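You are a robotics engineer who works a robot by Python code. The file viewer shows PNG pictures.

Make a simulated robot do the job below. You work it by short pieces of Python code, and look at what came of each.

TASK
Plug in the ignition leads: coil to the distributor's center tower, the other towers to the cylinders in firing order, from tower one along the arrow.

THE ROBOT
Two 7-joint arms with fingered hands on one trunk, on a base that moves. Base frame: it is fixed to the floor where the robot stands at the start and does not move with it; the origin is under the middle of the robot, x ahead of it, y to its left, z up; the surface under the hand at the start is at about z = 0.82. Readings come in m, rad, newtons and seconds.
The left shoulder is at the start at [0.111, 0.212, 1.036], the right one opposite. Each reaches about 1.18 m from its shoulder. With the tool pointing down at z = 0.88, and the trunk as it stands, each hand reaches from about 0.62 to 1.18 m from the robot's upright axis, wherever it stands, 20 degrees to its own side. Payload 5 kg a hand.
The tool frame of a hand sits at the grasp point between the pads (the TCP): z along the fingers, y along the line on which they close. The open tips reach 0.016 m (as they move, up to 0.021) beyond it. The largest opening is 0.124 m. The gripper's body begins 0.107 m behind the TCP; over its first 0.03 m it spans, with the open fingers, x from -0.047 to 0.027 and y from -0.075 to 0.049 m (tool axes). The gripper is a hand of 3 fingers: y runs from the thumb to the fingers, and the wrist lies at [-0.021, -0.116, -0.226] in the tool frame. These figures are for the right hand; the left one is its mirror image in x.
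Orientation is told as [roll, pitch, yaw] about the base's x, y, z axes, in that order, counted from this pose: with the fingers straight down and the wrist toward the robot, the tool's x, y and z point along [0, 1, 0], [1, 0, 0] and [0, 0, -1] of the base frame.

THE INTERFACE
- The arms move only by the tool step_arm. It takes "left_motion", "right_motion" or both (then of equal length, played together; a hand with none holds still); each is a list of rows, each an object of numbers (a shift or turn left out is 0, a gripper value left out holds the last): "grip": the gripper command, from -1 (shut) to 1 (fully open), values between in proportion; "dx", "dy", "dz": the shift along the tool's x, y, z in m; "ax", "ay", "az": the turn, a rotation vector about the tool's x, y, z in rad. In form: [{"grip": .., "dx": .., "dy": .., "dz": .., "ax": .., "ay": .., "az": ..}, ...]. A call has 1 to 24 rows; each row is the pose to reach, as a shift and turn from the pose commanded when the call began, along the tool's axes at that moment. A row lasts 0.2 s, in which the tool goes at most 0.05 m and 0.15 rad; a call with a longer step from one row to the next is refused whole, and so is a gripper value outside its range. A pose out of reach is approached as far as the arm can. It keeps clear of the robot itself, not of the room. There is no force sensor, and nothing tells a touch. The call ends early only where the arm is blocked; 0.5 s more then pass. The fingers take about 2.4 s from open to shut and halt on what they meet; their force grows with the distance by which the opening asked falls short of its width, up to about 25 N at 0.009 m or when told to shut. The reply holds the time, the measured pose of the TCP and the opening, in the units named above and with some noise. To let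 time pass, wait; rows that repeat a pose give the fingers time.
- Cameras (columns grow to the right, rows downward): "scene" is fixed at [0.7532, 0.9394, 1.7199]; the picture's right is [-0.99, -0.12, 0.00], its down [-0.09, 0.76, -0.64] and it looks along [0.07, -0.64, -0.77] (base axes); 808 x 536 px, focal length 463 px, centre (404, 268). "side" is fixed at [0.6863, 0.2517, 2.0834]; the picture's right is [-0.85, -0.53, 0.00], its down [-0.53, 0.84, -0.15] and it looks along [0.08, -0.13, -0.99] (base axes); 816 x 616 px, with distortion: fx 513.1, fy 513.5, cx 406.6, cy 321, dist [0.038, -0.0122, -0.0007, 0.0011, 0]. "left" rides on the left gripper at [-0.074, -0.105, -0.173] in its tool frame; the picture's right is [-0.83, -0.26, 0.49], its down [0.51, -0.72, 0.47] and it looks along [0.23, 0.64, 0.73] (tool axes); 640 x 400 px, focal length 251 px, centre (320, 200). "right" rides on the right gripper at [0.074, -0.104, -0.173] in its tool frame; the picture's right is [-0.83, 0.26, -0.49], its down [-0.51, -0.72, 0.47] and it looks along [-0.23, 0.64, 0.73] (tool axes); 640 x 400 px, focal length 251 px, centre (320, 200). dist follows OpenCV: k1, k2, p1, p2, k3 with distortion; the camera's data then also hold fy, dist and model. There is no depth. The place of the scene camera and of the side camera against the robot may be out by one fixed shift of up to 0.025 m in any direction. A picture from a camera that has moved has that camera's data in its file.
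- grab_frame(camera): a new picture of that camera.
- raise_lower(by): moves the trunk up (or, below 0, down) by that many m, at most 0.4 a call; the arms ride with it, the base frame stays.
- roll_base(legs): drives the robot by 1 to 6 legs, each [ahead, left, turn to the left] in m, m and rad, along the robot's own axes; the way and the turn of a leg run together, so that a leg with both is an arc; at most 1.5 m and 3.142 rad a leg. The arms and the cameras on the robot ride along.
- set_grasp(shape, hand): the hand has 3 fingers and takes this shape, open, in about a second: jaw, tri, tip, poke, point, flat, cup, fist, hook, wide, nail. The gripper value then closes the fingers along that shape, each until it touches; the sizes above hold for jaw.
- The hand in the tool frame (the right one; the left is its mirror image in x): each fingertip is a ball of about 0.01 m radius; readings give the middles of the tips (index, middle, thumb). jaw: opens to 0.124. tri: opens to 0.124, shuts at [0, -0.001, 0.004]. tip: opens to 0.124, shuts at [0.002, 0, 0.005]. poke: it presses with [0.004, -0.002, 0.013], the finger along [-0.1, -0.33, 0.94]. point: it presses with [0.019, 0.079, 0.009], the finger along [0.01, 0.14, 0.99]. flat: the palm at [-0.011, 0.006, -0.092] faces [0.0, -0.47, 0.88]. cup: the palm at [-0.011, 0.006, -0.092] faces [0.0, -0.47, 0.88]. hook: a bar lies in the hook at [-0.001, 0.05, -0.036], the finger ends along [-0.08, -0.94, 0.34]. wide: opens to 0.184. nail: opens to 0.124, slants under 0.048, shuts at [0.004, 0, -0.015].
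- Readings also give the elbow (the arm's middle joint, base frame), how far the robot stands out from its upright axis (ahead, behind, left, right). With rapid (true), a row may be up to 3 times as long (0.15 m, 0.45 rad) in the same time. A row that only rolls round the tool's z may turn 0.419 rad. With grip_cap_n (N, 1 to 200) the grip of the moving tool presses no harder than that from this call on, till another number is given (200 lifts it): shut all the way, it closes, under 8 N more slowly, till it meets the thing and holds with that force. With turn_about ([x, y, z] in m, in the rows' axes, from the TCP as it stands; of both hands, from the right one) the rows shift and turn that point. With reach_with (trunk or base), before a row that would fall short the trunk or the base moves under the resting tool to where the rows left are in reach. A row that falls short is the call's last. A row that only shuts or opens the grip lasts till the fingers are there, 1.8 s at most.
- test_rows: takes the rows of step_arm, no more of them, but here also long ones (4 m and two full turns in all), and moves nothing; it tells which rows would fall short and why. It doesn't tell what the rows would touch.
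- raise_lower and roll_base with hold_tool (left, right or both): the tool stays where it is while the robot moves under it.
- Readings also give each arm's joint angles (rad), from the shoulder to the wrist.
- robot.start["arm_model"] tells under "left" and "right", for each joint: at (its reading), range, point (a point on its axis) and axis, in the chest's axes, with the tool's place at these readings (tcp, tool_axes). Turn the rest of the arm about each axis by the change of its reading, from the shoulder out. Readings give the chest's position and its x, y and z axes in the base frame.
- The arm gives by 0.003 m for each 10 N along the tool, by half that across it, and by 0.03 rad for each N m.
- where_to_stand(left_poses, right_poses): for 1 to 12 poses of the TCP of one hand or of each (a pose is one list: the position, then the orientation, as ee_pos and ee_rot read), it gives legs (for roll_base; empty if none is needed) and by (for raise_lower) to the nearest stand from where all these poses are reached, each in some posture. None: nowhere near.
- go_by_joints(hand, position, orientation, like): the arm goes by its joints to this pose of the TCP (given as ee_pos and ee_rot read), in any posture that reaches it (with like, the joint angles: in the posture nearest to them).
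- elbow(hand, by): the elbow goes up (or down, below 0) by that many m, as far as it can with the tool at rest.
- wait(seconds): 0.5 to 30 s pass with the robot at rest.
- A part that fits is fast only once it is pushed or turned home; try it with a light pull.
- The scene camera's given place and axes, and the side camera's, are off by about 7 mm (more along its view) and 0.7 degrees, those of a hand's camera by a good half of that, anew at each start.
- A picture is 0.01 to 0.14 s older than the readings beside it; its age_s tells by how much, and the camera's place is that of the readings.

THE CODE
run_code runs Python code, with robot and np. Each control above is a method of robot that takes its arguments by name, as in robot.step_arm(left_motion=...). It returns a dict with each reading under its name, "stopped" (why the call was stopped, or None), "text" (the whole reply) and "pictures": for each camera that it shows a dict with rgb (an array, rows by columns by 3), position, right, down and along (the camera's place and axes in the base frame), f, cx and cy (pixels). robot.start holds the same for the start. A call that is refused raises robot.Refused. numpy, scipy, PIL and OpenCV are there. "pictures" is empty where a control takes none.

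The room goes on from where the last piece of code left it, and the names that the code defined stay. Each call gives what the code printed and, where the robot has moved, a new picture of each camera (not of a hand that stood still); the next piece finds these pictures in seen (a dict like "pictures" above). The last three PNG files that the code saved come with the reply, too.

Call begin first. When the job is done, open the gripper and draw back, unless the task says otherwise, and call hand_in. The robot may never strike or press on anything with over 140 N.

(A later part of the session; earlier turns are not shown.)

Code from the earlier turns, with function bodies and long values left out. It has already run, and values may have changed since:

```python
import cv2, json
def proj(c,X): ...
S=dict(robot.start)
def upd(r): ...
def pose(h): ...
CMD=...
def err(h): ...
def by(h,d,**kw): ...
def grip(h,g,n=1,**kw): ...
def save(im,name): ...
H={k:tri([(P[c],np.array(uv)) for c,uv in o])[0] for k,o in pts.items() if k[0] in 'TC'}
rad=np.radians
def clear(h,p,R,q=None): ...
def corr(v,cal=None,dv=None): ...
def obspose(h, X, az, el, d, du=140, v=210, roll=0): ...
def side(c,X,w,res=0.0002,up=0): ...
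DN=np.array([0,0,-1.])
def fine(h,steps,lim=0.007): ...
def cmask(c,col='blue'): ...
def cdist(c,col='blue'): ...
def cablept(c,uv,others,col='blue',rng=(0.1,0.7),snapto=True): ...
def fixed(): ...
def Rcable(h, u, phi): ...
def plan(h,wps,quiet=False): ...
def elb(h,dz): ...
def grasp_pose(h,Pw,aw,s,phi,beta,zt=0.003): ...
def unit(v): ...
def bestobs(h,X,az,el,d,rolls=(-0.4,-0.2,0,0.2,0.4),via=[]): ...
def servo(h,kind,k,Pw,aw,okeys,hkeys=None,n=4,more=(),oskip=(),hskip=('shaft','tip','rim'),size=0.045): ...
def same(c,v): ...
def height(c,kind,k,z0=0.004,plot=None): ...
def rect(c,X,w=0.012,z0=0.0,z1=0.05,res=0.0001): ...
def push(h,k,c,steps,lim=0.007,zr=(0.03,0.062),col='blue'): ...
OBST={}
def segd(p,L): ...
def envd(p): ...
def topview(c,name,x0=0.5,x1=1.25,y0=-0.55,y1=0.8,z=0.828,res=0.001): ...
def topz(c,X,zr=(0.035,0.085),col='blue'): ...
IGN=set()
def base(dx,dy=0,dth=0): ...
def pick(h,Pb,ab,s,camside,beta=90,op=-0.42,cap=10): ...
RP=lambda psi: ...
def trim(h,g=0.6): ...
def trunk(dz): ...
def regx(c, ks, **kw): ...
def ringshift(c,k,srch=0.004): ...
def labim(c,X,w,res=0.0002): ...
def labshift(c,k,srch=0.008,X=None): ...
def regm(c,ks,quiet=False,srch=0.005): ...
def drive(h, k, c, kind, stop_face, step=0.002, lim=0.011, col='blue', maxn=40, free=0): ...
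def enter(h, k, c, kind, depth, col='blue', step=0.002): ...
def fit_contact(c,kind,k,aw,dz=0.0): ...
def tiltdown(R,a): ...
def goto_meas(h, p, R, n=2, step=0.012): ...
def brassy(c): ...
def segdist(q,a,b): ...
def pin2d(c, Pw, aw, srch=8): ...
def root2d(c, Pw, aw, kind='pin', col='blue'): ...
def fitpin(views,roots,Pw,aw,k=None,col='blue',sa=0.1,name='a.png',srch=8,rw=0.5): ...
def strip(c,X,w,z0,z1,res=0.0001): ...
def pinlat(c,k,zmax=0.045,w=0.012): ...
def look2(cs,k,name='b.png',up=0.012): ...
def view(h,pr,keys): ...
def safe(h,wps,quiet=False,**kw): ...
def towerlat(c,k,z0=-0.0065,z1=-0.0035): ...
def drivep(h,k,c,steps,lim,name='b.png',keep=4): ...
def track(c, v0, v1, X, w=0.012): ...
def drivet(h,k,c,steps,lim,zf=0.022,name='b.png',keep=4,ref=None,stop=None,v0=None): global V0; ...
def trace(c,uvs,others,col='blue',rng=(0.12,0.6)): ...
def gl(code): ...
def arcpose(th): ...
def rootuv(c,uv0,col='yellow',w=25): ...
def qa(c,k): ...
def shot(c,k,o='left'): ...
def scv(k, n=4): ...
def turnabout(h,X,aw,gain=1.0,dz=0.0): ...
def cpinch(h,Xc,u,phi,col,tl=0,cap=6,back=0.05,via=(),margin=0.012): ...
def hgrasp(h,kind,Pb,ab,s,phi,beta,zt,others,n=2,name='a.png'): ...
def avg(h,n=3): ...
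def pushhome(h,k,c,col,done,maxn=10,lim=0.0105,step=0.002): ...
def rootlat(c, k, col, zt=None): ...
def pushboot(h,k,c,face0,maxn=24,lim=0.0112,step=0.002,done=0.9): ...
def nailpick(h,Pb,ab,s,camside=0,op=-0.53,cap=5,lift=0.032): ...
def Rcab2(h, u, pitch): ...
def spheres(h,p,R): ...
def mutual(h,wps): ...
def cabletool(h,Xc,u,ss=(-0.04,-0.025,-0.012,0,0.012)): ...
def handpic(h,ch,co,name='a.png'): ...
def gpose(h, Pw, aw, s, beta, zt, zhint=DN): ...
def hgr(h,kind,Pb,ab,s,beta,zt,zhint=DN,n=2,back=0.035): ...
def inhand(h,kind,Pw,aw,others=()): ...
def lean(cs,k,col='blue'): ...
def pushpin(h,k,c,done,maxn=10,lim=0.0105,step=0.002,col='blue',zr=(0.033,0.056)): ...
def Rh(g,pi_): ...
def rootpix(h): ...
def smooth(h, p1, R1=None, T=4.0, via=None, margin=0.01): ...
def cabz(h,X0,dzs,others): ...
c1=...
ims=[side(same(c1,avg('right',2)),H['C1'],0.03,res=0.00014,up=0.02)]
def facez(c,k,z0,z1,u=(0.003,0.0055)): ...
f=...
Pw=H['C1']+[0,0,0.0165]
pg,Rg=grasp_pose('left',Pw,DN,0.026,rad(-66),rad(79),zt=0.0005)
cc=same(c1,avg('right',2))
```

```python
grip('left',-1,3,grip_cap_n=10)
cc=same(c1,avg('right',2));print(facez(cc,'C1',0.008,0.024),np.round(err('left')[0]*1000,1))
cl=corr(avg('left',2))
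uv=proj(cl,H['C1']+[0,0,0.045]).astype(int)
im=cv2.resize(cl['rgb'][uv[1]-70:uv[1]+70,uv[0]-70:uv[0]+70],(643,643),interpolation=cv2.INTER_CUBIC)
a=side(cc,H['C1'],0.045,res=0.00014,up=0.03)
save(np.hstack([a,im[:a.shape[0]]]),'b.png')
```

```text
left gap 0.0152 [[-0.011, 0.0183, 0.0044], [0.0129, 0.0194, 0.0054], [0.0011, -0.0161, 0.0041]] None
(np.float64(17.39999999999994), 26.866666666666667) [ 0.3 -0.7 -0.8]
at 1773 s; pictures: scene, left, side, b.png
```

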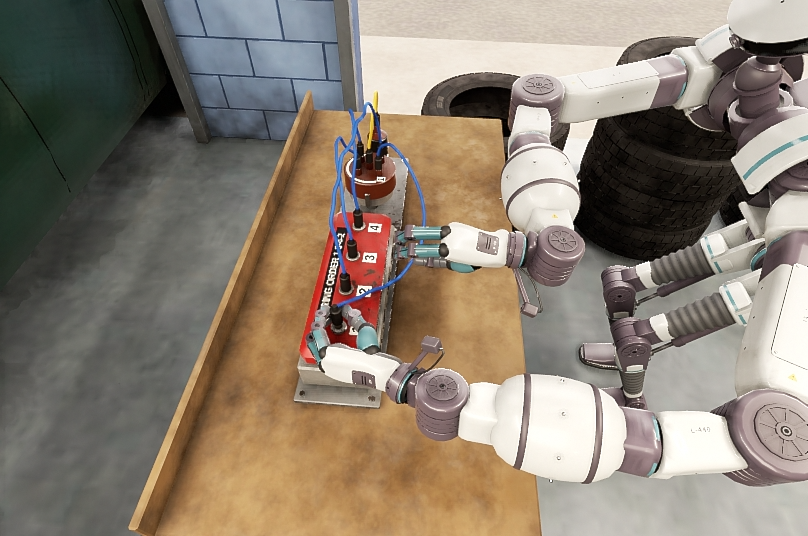

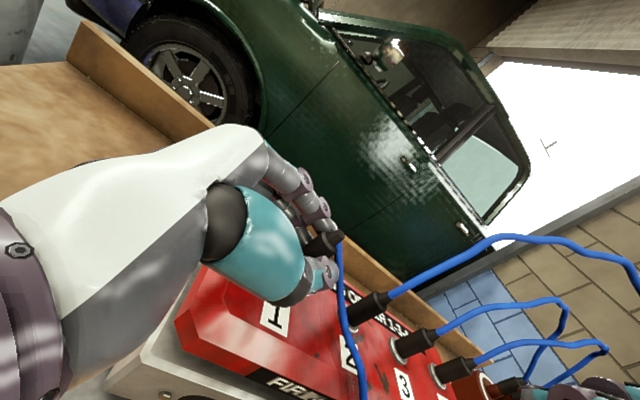

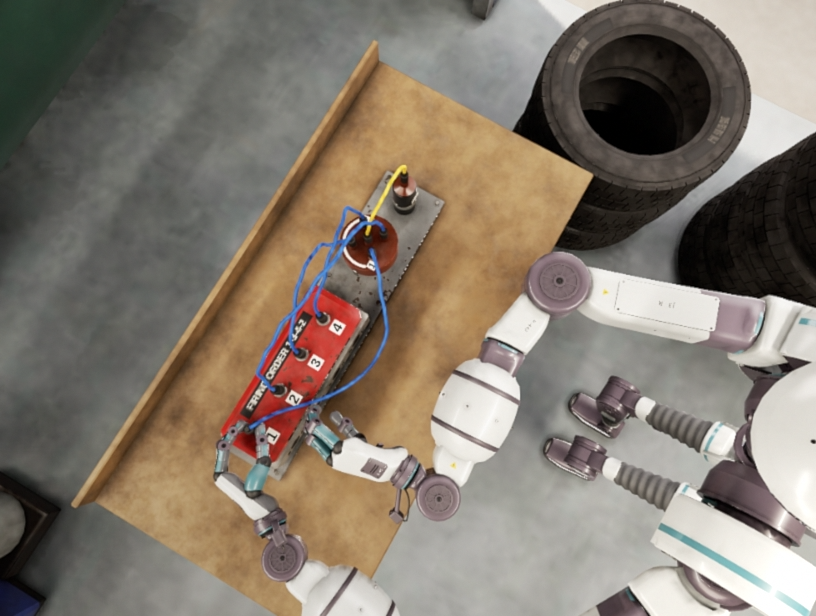

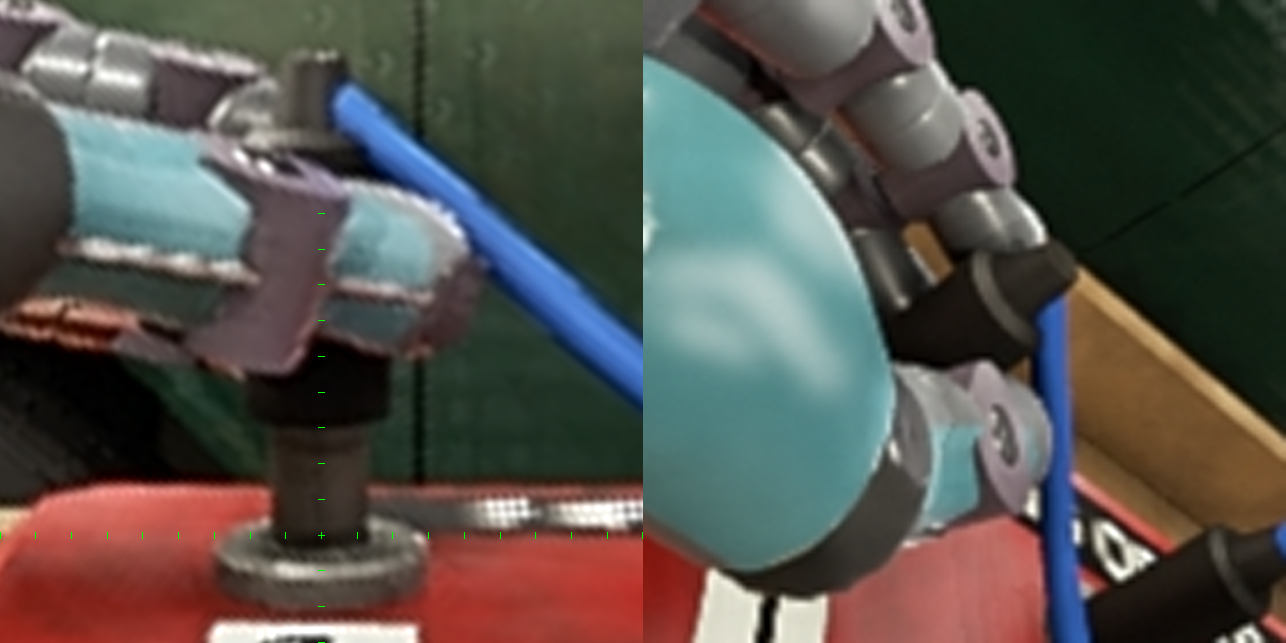

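```python
grip('left',-1,3,grip_cap_n=200)
def roottop(c,k,z0,z1,u=(-0.004,-0.0005)):
    X=H[k];t=c['position']-X;t[2]=0;t=unit(t);n=np.cross([0,0,1.],t)
    us=np.linspace(u[0],u[1],8);zs=np.arange(z0,z1,0.0001);U,Z=np.meshgrid(us,zs)
    uv=proj(c,X+U.reshape(-1,1)*n+Z.reshape(-1,1)*np.array([0,0,1.])).reshape(U.shape+(2,)).astype(np.float32)
    im=cv2.remap(c['rgb'],uv[...,0],uv[...,1],cv2.INTER_CUBIC).astype(float).mean(1)
    s=im[:,1]-0.5*(im[:,0]+im[:,2])
    g=np.convolve(s,np.r_[np.ones(25),-np.ones(25)]/25,'valid')
    return zs[25+int(g.argmax())]*1000,float(g.max())
def push2(f,maxn=14,lim=0.0112,step=0.002,done=0.7):
    for i in range(maxn):
        by('left',[0,0,-step],quiet=True,settle=3);e=err('left');cc=same(c1,avg('right',2))
        t,gt=roottop(cc,'C1',(f+50-12)/1000,(f+50+8)/1000);f2,g=facez(cc,'C1',(f-7)/1000,(f+4)/1000)
        f=t-OFFT
        print('cmd %.4f z %.4f'%(CMD['left'][0][2],pose('left')[0][2]),np.round(e[0]*1000,1),np.round(e[1],3),'face by top %.1f (%.0f) by edge %.1f (%.0f)'%(f,gt,f2,g),S['left_finger_gap'])
        if f<=done or e[0][2]>lim:break
    save(side(cc,H['C1'],0.045,res=0.00014,up=0.03),'b.png');return f
cc=same(c1,avg('right',3));t,gt=roottop(cc,'C1',0.055,0.075);f,g=facez(cc,'C1',0.008,0.024);print(t,gt,f,g);OFFT=t-f
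f=push2(f,maxn=8)
```

```text
left gap 0.0145 [[-0.011, 0.0183, 0.0044], [0.0129, 0.0194, 0.0054], [0.0007, -0.0158, 0.0032]] None
67.40000000000035 10.337499999999999 17.39999999999994 31.50833333333332
cmd 0.9943 z 0.9952 [ 0.3 -1.   0.9] [-0.001 -0.009  0.003] face by top 17.1 (10) by edge 17.3 (31) 0.0145
cmd 0.9923 z 0.9948 [ 0.1 -0.8  2.5] [ 0.    -0.011  0.003] face by top 16.7 (10) by edge 17.0 (35) 0.0145
cmd 0.9903 z 0.9931 [-0.5  0.4  2.8] [ 0.    -0.011  0.003] face by top 16.4 (11) by edge 16.6 (30) 0.0144
cmd 0.9883 z 0.9940 [-0.2 -0.5  5.7] [ 0.001 -0.013  0.003] face by top 15.4 (10) by edge 15.7 (26) 0.0144
cmd 0.9863 z 0.9935 [-1.3  0.1  7.2] [ 0.001 -0.017  0.002] face by top 14.5 (11) by edge 15.0 (29) 0.0144
cmd 0.9843 z 0.9922 [-0.6 -0.3  7.9] [ 0.002 -0.019  0.002] face by top 13.9 (9) by edge 14.3 (35) 0.0144
cmd 0.9823 z 0.9918 [-0.3 -0.3  9.5] [ 0.002 -0.019  0.002] face by top 13.5 (10) by edge 14.1 (40) 0.0144
cmd 0.9803 z 0.9881 [-0.7  0.7  7.8] [ 0.001 -0.017  0.002] face by top 9.9 (9) by edge 10.2 (28) 0.0144
at 1781 s; pictures: scene, left, side, b.png
```

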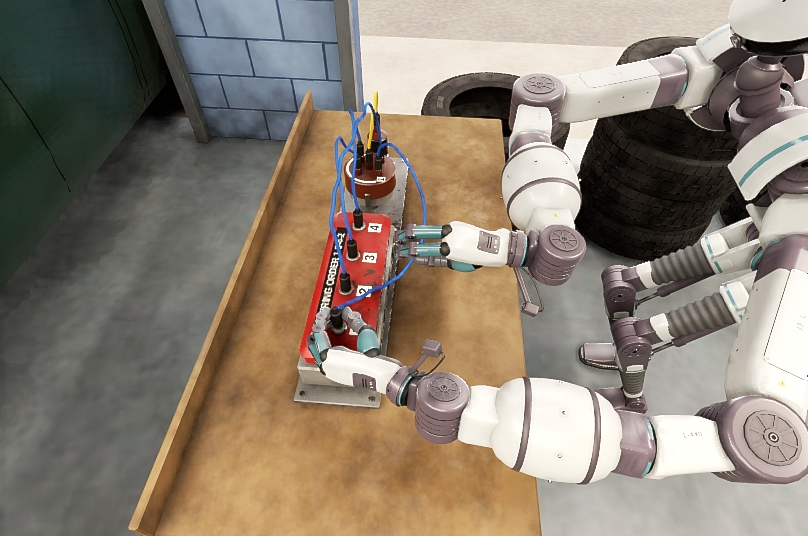

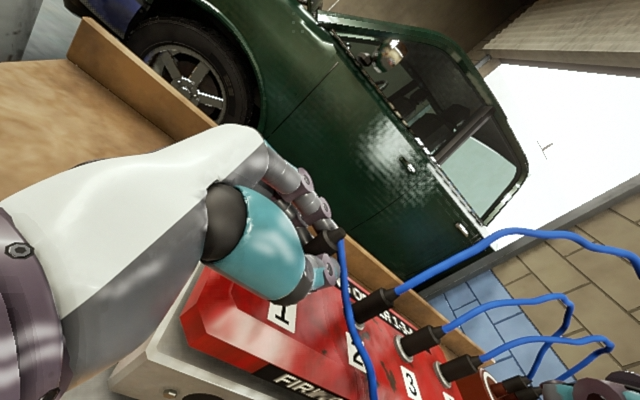

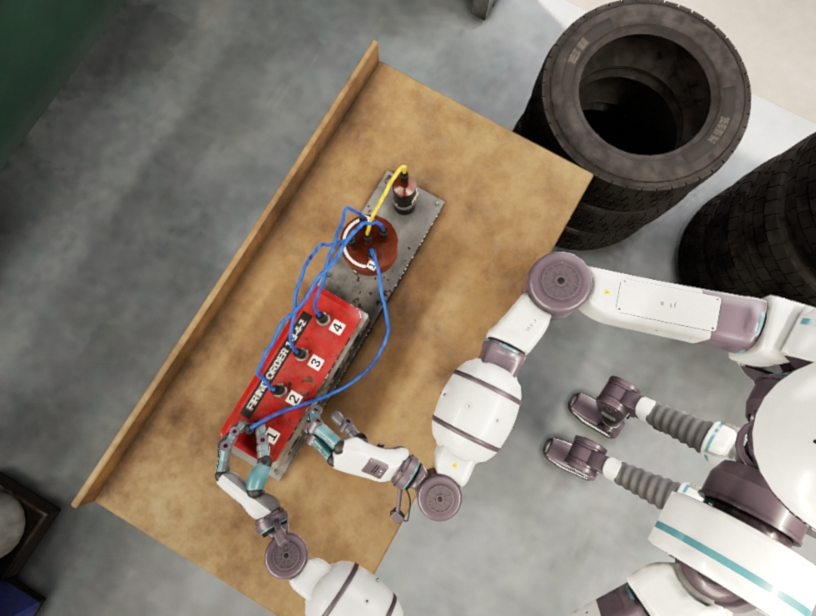

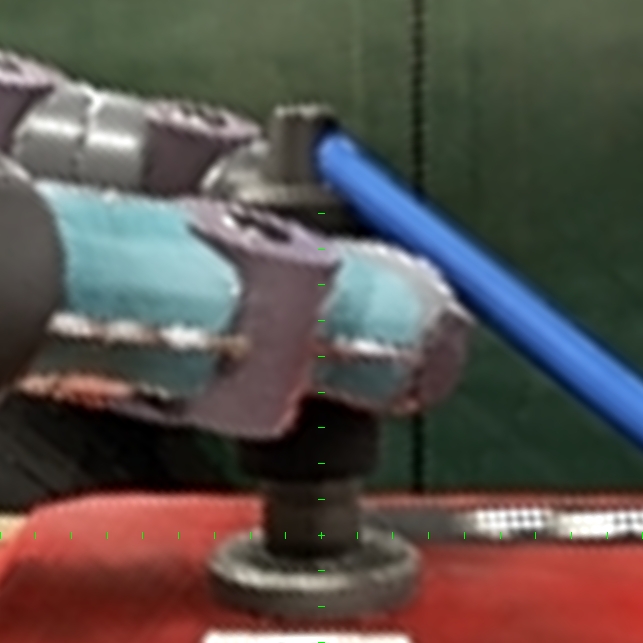

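```python
by('left',[0.0007*np.cos(rad(-66)),0.0007*np.sin(rad(-66)),0],quiet=True,settle=3)
c1=regm(corr(avg('right',3)),['C1','L1'])
f=push2(11,maxn=7,done=0.5)
c1=regm(corr(avg('right',3)),['C1','L1'])
save(side(c1,H['C1'],0.04,res=0.00012,up=0.022),'a.png')
```

```text
regm right [-0.5  0.6 -0.4  0.4 -0.3  0.8] res px [ 0.2 -0.1 -0.1  0.1]
cmd 0.9783 z 0.9859 [ 0.1 -0.1  7.6] [ 0.001 -0.014  0.002] face by top 8.3 (9) by edge 8.4 (18) 0.0142
cmd 0.9763 z 0.9820 [-0.6  1.3  5.7] [ 0.001 -0.014  0.004] face by top 6.4 (9) by edge 6.3 (9) 0.0143
cmd 0.9743 z 0.9806 [-0.  -1.2  6.3] [ 0.001 -0.014  0.004] face by top 4.5 (9) by edge 1.7 (27) 0.0143
cmd 0.9723 z 0.9779 [0.5 0.  5.6] [-0.    -0.017  0.003] face by top 2.7 (10) by edge -1.0 (71) 0.0143
cmd 0.9703 z 0.9771 [-0.1  0.   6.8] [-0.    -0.017  0.002] face by top 1.2 (9) by edge -1.3 (53) 0.0143
cmd 0.9683 z 0.9767 [-0.2 -1.1  8.4] [-0.    -0.017  0.002] face by top 0.3 (9) by edge -1.2 (73) 0.0143
regm right [-1.3  0.5 -0.5  0.5 -2.6  0.3] res px [ 0.7 -0.3 -0.5  0.2]
at 1787 s; pictures: scene, left, side, b.png, a.png
```

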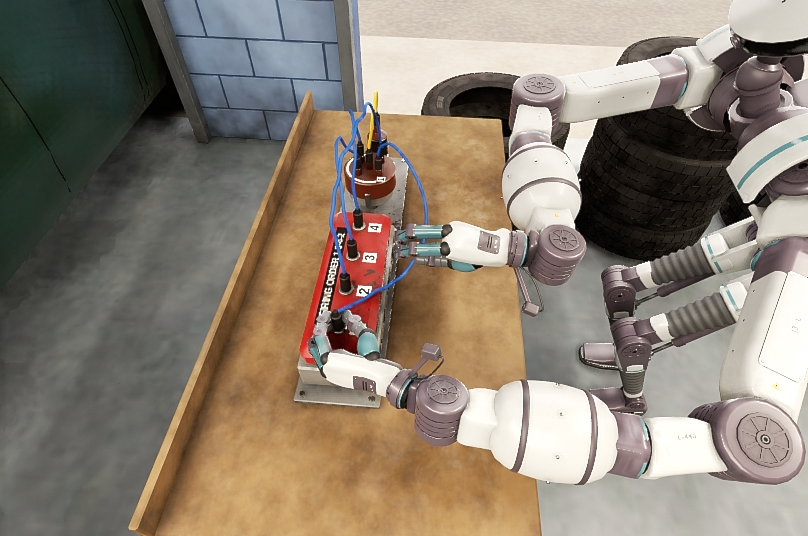

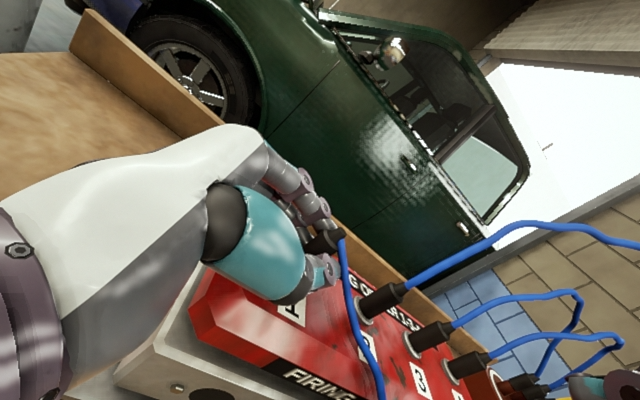

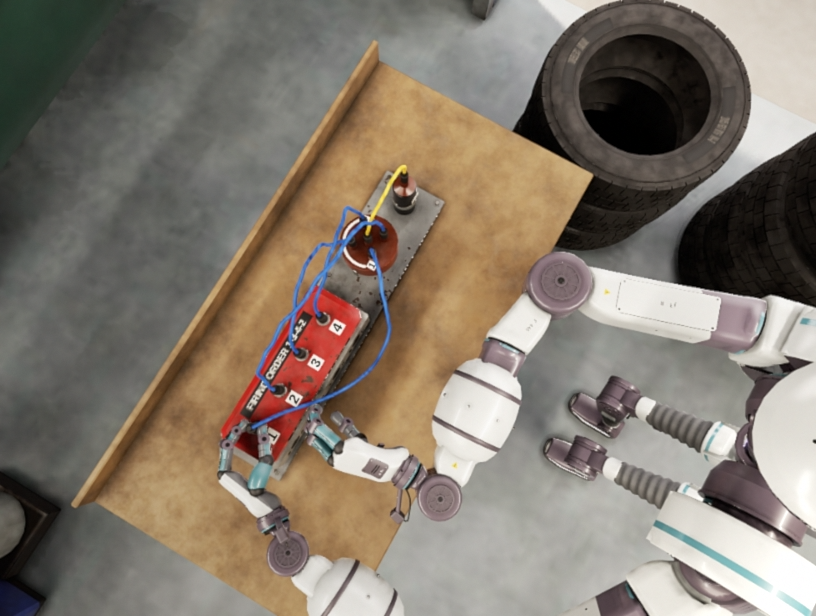

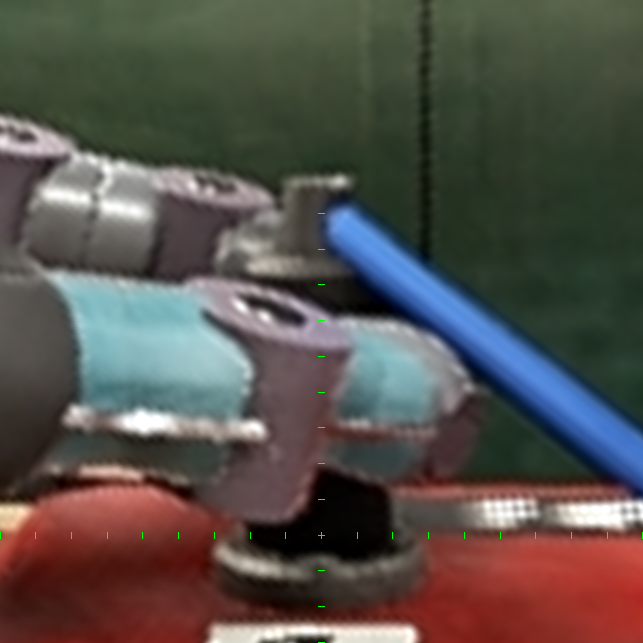

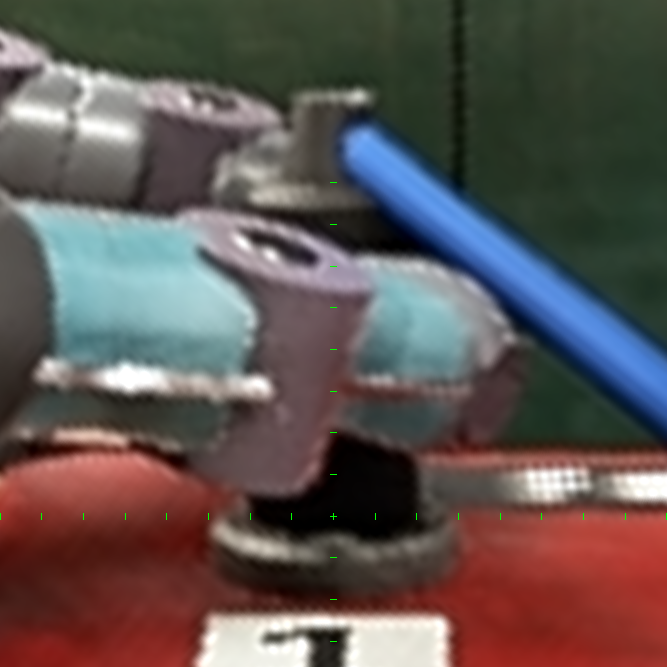

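```python
f=push2(1.0,maxn=2,step=0.0012,done=-5,lim=0.0105)
e=err('left')[0][2]
by('left',[0,0,max(e-0.0015,0)],step=0.003,settle=4)
grip('left',-0.45,3)
d=np.array([np.cos(rad(-66)),np.sin(rad(-66)),0])
by('left',-d*0.012+[0,0,0.002],step=0.003,settle=1,quiet=True)
by('left',-d*0.05+[0,0,0.02],step=0.008,settle=4)
c1=regm(corr(avg('right',3)),['C1','L1'])
print(roottop(c1,'C1',0.04,0.06))
save(np.hstack([side(c1,H[k],0.04,res=0.00014,up=0.022) for k in('C1','C2')]),'a.png')
```

```text
cmd 0.9671 z 0.9765 [-0.6 -1.2  9.4] [-0.001 -0.021  0.003] face by top 0.8 (9) by edge -0.5 (61) 0.0142
cmd 0.9659 z 0.9762 [-0.6 -1.2 10.3] [-0.001 -0.021  0.003] face by top 0.5 (9) by edge -0.7 (68) 0.0142
left at [0.9286 0.4662 0.9782] err mm [-0.7 -1.5  3.5] rad [ 0.001 -0.013  0.002] gap 0.0142 q [1.349, 1.115, -0.768, 1.335, 2.484, -0.424, 0.18]
left gap 0.0357 [[-0.0116, 0.0274, 0.0048], [0.0116, 0.0266, 0.0052], [0.0, -0.0278, 0.0041]] None
left at [0.9033 0.5221 0.9961] err mm [-0.8 -2.2 -0.6] rad [-0.001 -0.004  0.002] gap 0.0355 q [1.279, 1.159, -0.637, 1.302, 2.47, -0.539, 0.194]
regm right [-1.2  0.9 -0.4  0.7 -2.7  1.1] res px [ 0.6 -0.3 -0.5  0.2]
(np.float64(51.20000000000032), 8.540000000000001)
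at 1795 s; pictures: scene, left, side, b.png, a.png
```

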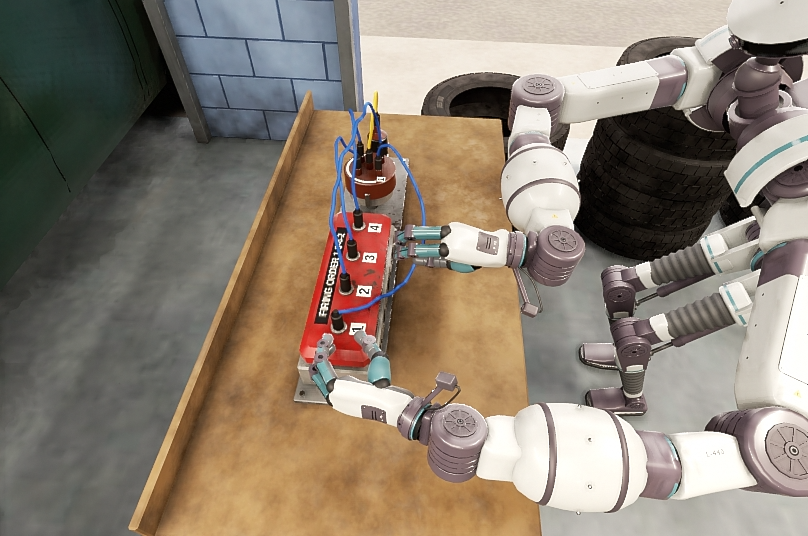

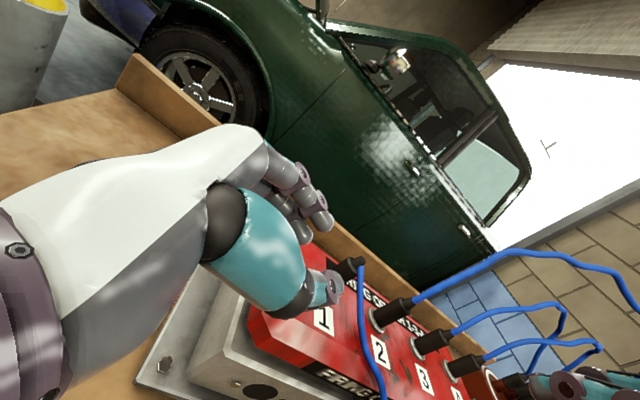

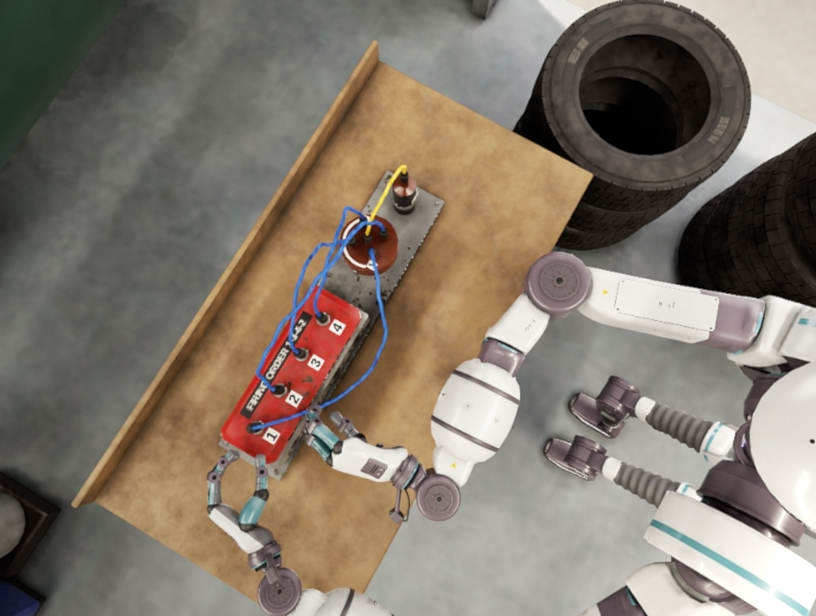

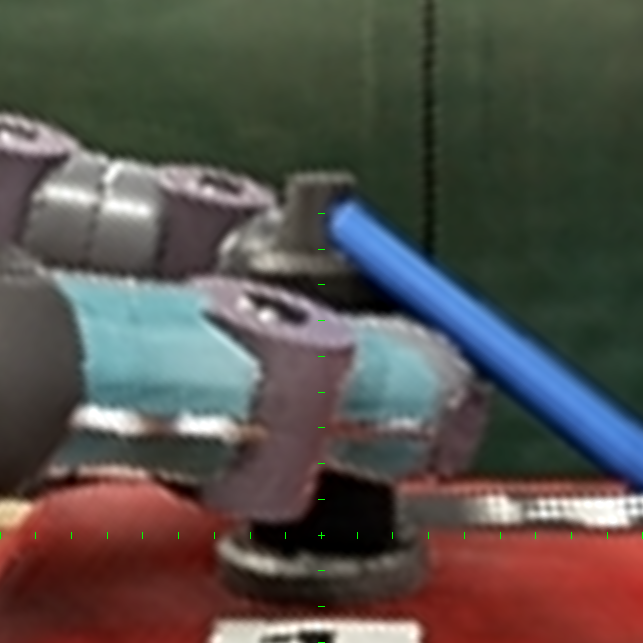

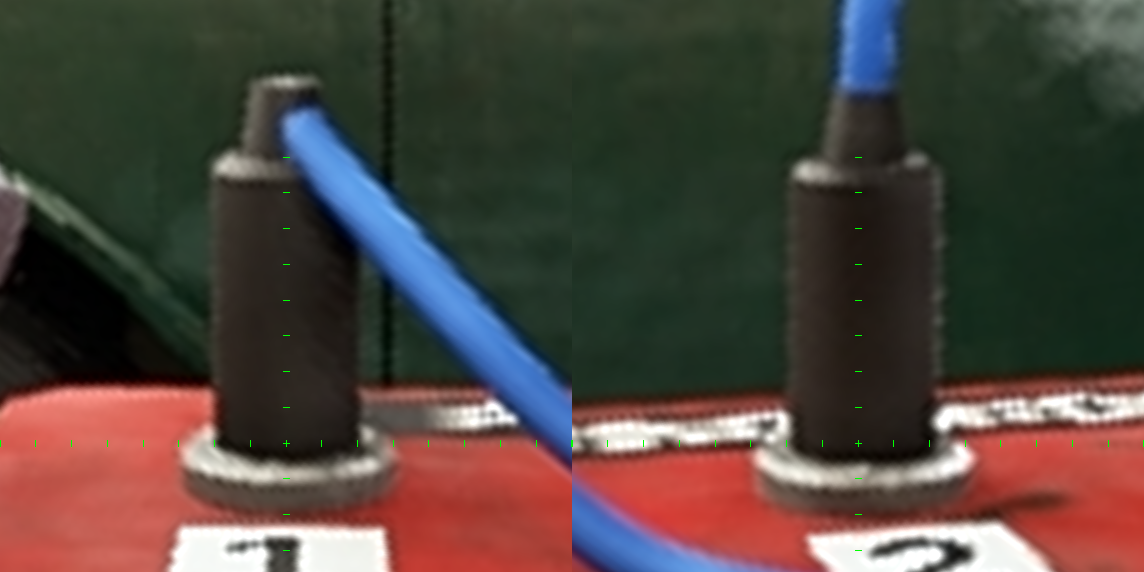

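```python
p,R=CMD['left']
print(safe('left',[(p+[-0.03,0.04,0.05],R),(np.array([0.80,0.64,1.12]),R)],margin=0.008,jm=-1,step=0.02))
OBST['A']=np.array([[0.9185,0.022,1.03],[0.905,0.04,1.05],[0.87,0.07,1.04],[0.83,0.11,1.0],[0.80,0.16,0.96],[0.795,0.22,0.94],[0.82,0.29,0.94],[0.86,0.35,0.955],[0.89,0.41,0.957],[0.925,0.462,1.0]])
IGN.discard('A')
mid=(H['C1']+H['C2'])/2+[0,0,0.01]
for d_ in (0.27,0.30):
  for ro in(-0.35,-0.7):
    p,R=obspose('right',mid,rad(-172),rad(5),d_,roll=ro);print(d_,ro,np.round(p,3),mutual('right',[(p,R)]),end=' ');plan('right',[(p,R)])
print({k:np.round(H[k],4) for k in H})
```

```text
plan left ikerr 0.0000 limit (0.17, 5) q [ 1.18  1.45 -0.52  1.32  2.69 -0.72  0.18] [(0.045, 'tips', 'engine'), (0.058, 'thumb', 'engine')]
left at [0.8023 0.6399 1.1195] err mm [ 2.3 -0.1 -0.5] rad [-0.001 -0.004  0.002] gap 0.0354 q [0.997, 1.354, -0.211, 1.319, 2.484, -0.764, 0.297]
True
0.27 -0.35 [0.863 0.317 1.031] (0.214, 'knuckle', 'tips') plan right ikerr 0.0000 limit (0.31, 2) q [ 2.02 -0.09 -1.72  1.47 -0.29 -1.56  1.36] [(0.05, 'thumb', 'cableA'), (0.057, 'tips', 'cableC')]
0.27 -0.7 [0.862 0.343 1.06 ] (0.202, 'knuckle', 'tips') plan right ikerr 0.0000 limit (0.25, 2) q [ 2.13 -0.14 -1.79  1.44 -0.2  -1.48  1.09] [(0.066, 'tips', 'cableB'), (0.078, 'thumb', 'cableA')]
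0.3 -0.35 [0.834 0.313 1.033] (0.216, 'knuckle', 'tips') plan right ikerr 0.0000 limit (0.33, 2) q [ 2.02 -0.07 -1.72  1.55 -0.29 -1.63  1.34] [(0.064, 'tips', 'cableA'), (0.065, 'thumb', 'cableA')]
0.3 -0.7 [0.833 0.339 1.062] (0.204, 'knuckle', 'tips') plan right ikerr 0.0000 limit (0.26, 2) q [ 2.14 -0.12 -1.79  1.52 -0.2  -1.55  1.08] [(0.089, 'tips', 'cableA'), (0.093, 'thumb', 'cableA')]
{'T1': array([0.9185, 0.0222, 0.9798]), 'T2': array([0.9694, 0.024 , 0.98  ]), 'T3': array([ 0.9712, -0.0269,  0.9799]), 'T4': array([ 0.9201, -0.0287,  0.98  ]), 'TC': array([ 0.9448, -0.0023,  0.9798]), 'CO': array([ 0.95  , -0.1623,  0.9804]), 'C1': array([0.9292, 0.4679, 0.9537]), 'C2': array([0.9319, 0.3778, 0.9545]), 'C3': array([0.9348, 0.288 , 0.9551]), 'C4': array([0.9379, 0.198 , 0.9552])}
at 1799 s; pictures: scene, left, side
```

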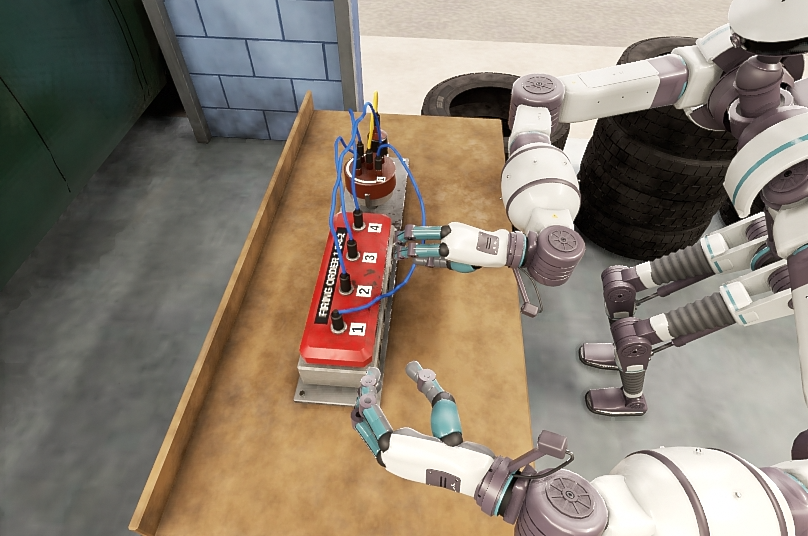

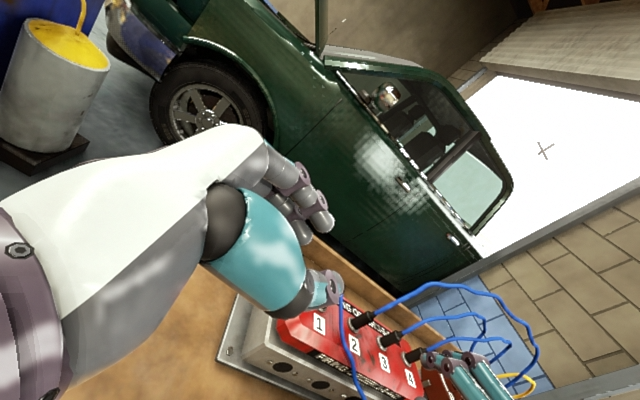

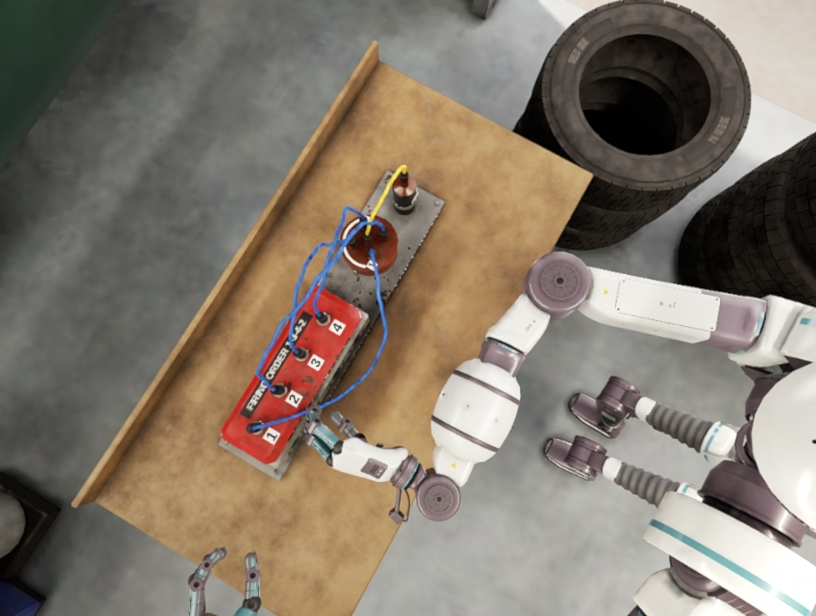

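```python
ims=[];VW=[]
for ks in(('C1','C2'),('C3','C4')):
    mid=(H[ks[0]]+H[ks[1]])/2+[0,0,0.01]
    p,R=obspose('right',mid,rad(-176),rad(6),0.26,roll=-0.8)
    if not safe('right',[(p,R)],margin=0.025,step=0.02):break
    c=corr(avg('right',5));VW.append(c)
    for k in ks:ims.append(side(c,H[k],0.035,res=0.00014,up=0.02))
save(np.hstack(ims[:2]),'a.png')
if len(ims)>2:save(np.hstack(ims[2:]),'b.png')
```

```text
plan right ikerr 0.0000 limit (0.2, 2) q [ 2.15 -0.2  -1.79  1.35 -0.14 -1.49  0.99] [(0.059, 'tips', 'cableB'), (0.078, 'fingers', 'cableB')]
right at [0.8705 0.3546 1.0668] err mm [ 1.9 -3.5  0.4] rad [ 0.002  0.    -0.   ] gap 0.0372 q [2.002, -0.18, -1.621, 1.351, -0.312, -1.452, 0.829]
plan right ikerr 0.0000 limit (0.41, 2) q [ 2.01  0.2  -1.63  1.74 -0.32 -1.47  0.83] [(0.045, 'tips', 'cableD'), (0.055, 'thumb', 'cableA')]
right at [0.8752 0.1761 1.0691] err mm [ 0.8 -2.2  1.7] rad [ 0.006  0.    -0.   ] gap 0.0372 q [2.007, 0.197, -1.621, 1.744, -0.325, -1.466, 0.826]
at 1804 s; pictures: scene, right, side, a.png, b.png
```

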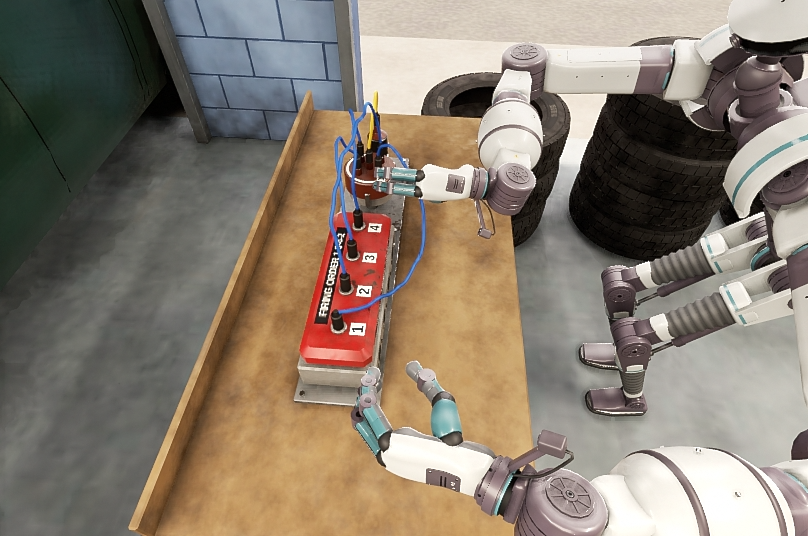

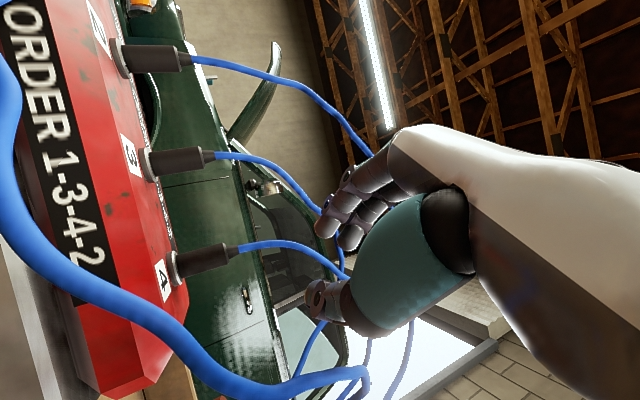

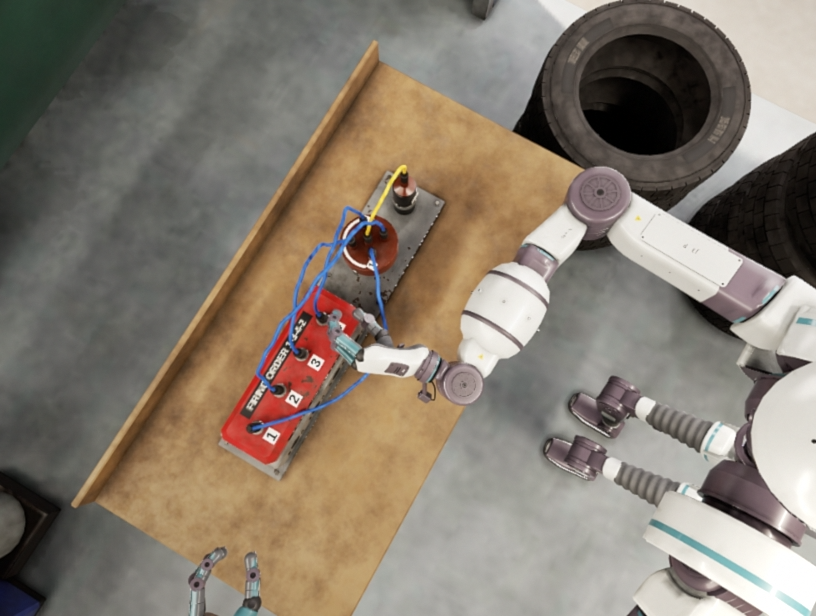

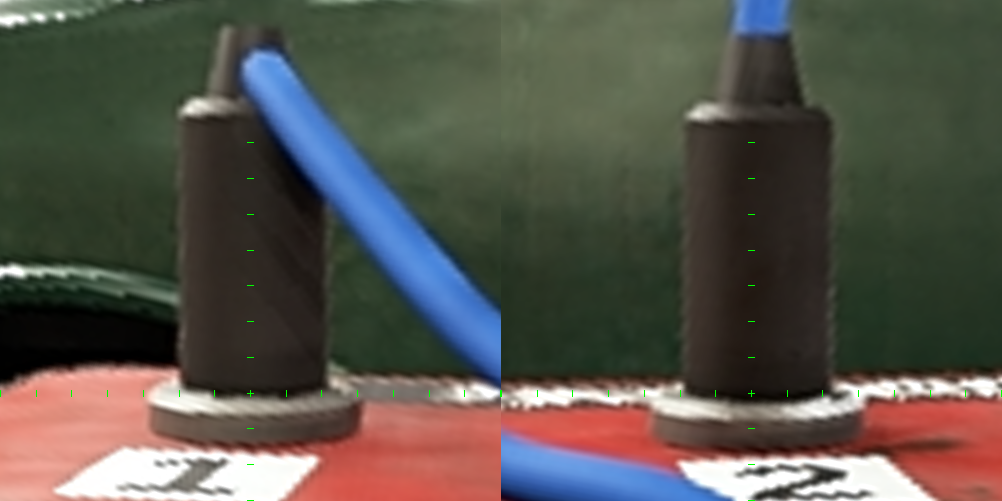

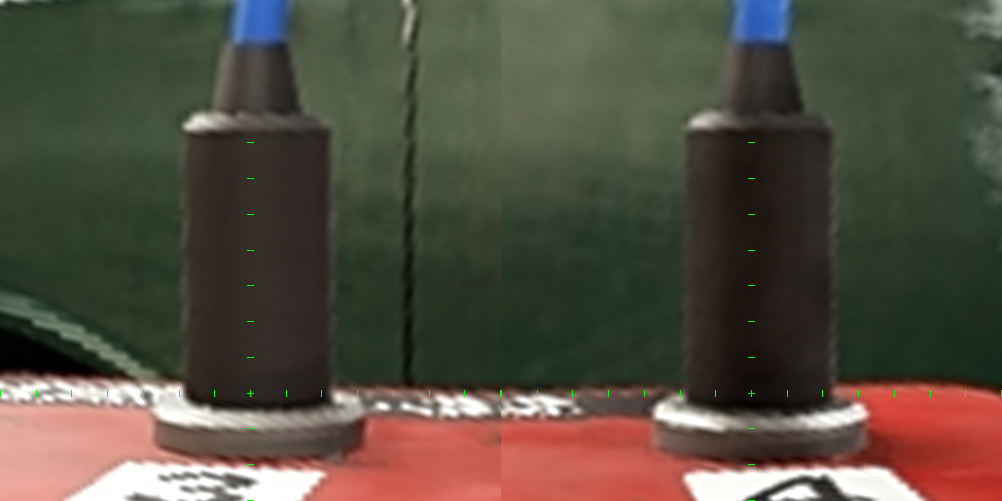

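```python
p0,R00=CMD['right']
Xd=H['TC']+[0,0,0.01]
p,R=obspose('right',Xd,rad(-163),rad(7),0.30,roll=-0.6)
ok=safe('right',[(p0+[-0.09,0,0.04],R00),(p+[-0.06,0.03,0.04],R),(p,R)],margin=0.025,step=0.02)
if ok:
    c=corr(avg('right',5));VW.append(c)
    save(side(c,H['TC'],0.065,res=0.00013,up=0.025),'a.png')
    save(side(c,H['CO'],0.04,res=0.00013,up=0.02),'b.png')
    for k in('T1','T2','T3','T4','TC','CO'):print(k,round(topz(c,H[k],(0.028,0.052),'yellow' if k in('TC','CO') else 'blue'),1))
```

```text
plan right ikerr 0.0000 limit (0.26, 4) q [ 1.95  0.9  -1.51  2.1  -0.35 -0.94  1.09] [(0.051, 'fingers', 'cableY'), (0.056, 'tips', 'cableY')]
right at [ 0.8658 -0.1068  1.0873] err mm [-0.4  1.   3. ] rad [-0.001 -0.004 -0.004] gap 0.0372 q [1.951, 0.901, -1.51, 2.1, -0.36, -0.944, 1.091]
T1 38.6
T2 52.0
T3 38.7
T4 38.4
TC 38.6
CO 38.2
at 1810 s; pictures: scene, right, side, a.png, b.png
```

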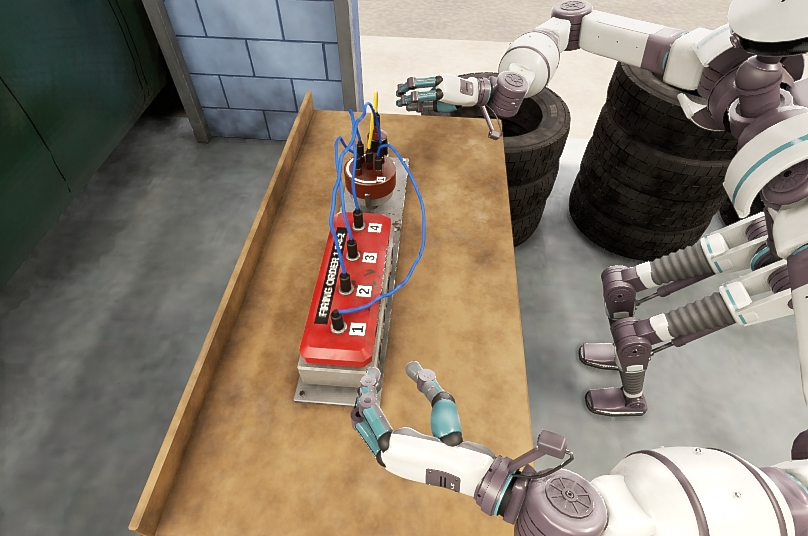

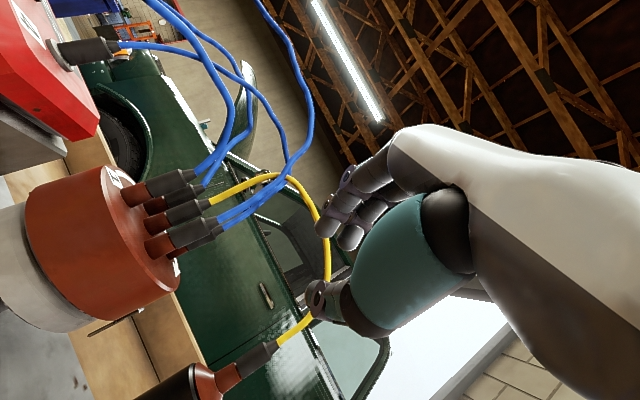

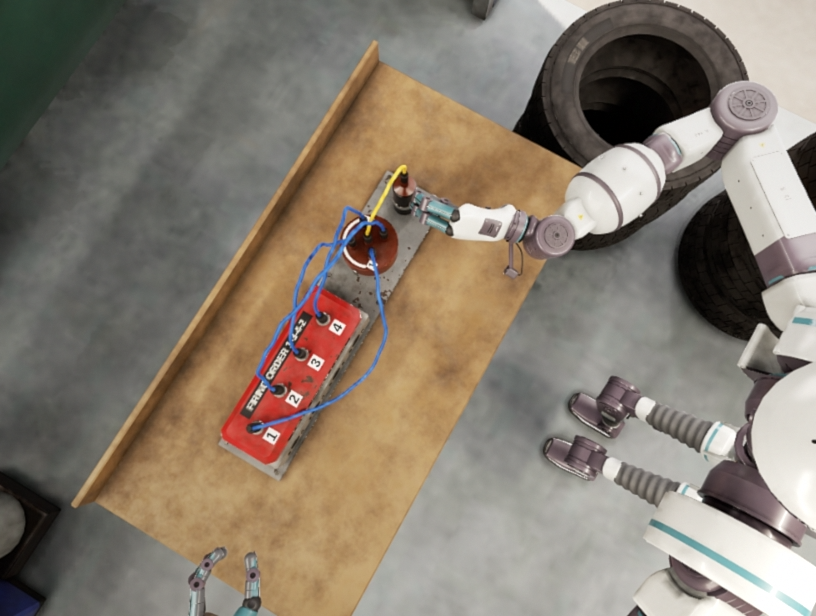

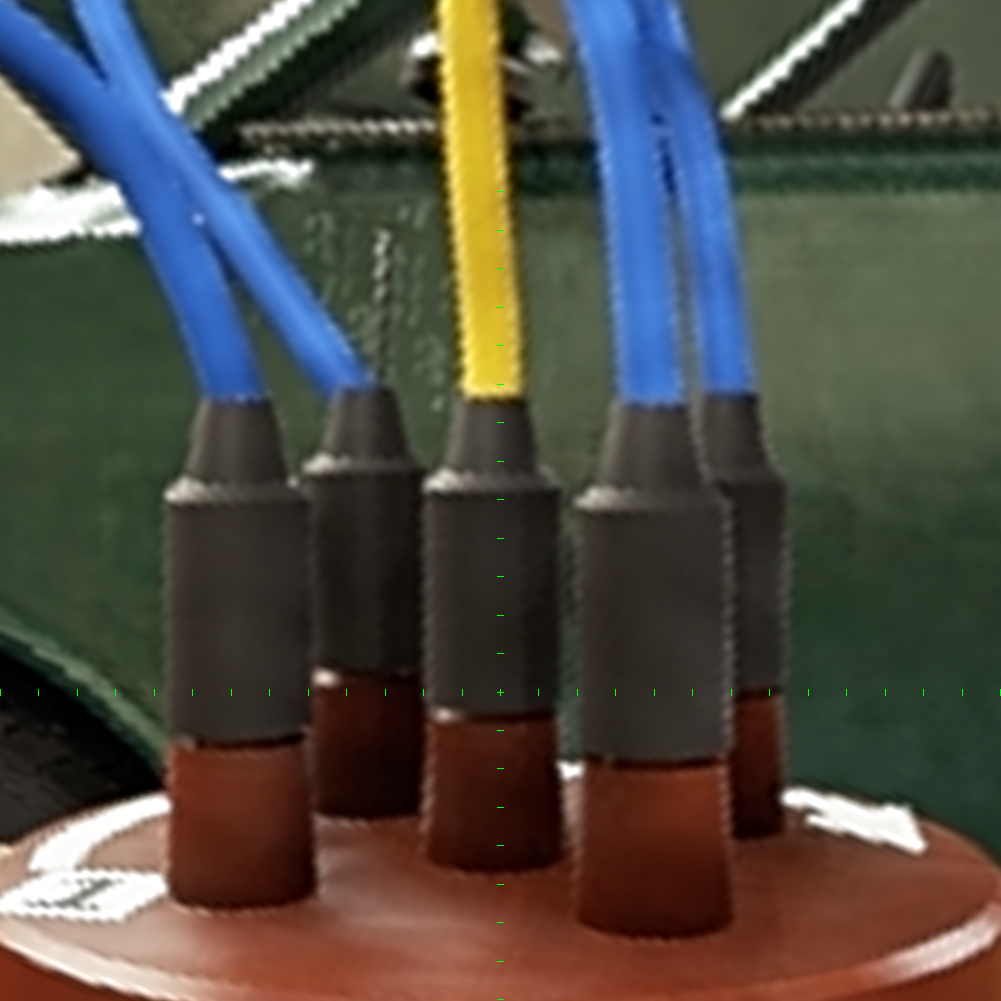

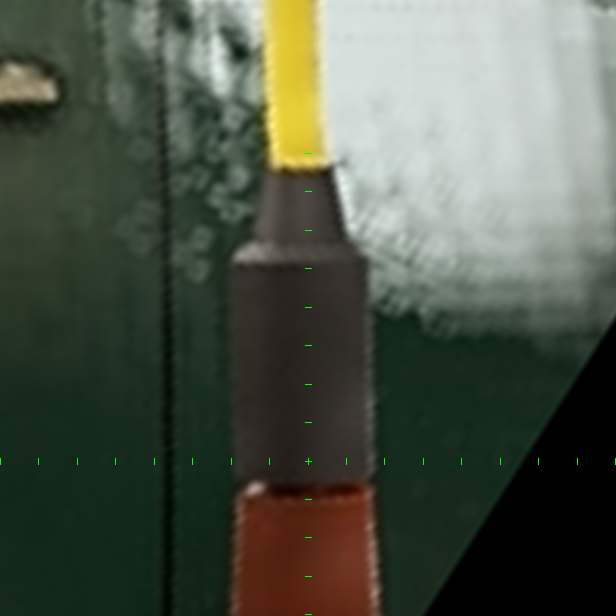

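```python
p0,R00=CMD['right']
print(safe('right',[(p0+[-0.05,-0.02,0.03],R00),(np.array([0.76,-0.26,1.19]),R00)],margin=0.025,step=0.025))
p0,R00=CMD['left']
print(safe('left',[(np.array([0.76,0.68,1.18]),R00)],margin=0.025,jm=-1,step=0.025))
grip('left',1,3);grip('right',1,3)
upd(robot.wait(seconds=5))
cS=corr(avg('scene',4));cD=corr(avg('side',4));cR=corr(avg('right',4))
uv=proj(cD,np.array([0.92,0.15,0.98])).astype(int)
save(cv2.resize(cD['rgb'][uv[1]-150:uv[1]+150,uv[0]-140:uv[0]+130],None,fx=3.4,fy=3.4,interpolation=cv2.INTER_CUBIC),'a.png')
save(cv2.resize(cS['rgb'][80:380,280:460],None,fx=3.4,fy=3.4,interpolation=cv2.INTER_CUBIC),'b.png')
print(pose('left')[0],pose('right')[0],S['left_finger_gap'],S['right_finger_gap'])
```

```text
plan right ikerr 0.0000 limit (0.17, 4) q [ 2.11  1.35 -1.44  2.35 -0.09 -0.73  1.02] [(0.068, 'tips', 'cableY'), (0.069, 'fingers', 'cableY')]
right at [ 0.7602 -0.2604  1.1921] err mm [ 0.2 -0.4  2.1] rad [-0.001 -0.004 -0.004] gap 0.0372 q [2.059, 1.347, -1.4, 2.346, -0.099, -0.73, 1.014]
True
plan left ikerr 0.0000 limit (0.23, 5) q [ 0.84  1.49 -0.08  1.3   2.63 -0.83  0.27] [(0.217, 'tips', 'engine'), (0.236, 'fingers', 'engine')]
left at [0.7621 0.6797 1.1786] err mm [ 2.1 -0.3 -1.4] rad [-0.    -0.005 -0.001] gap 0.0354 q [0.843, 1.398, 0.035, 1.293, 2.456, -0.878, 0.36]
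True
left gap 0.1228 [[-0.0118, 0.0706, 0.004], [0.0125, 0.0723, 0.0047], [-0.0003, -0.0716, 0.0024]] None
right gap 0.1186 [[0.0119, 0.0714, 0.0047], [-0.0115, 0.0713, 0.0048], [-0.0001, -0.0719, 0.0022]] None
[0.7624 0.6797 1.1784] [ 0.7602 -0.2604  1.1921] 0.1228 0.1186
at 1830 s; pictures: scene, right, left, side, a.png, b.png
```

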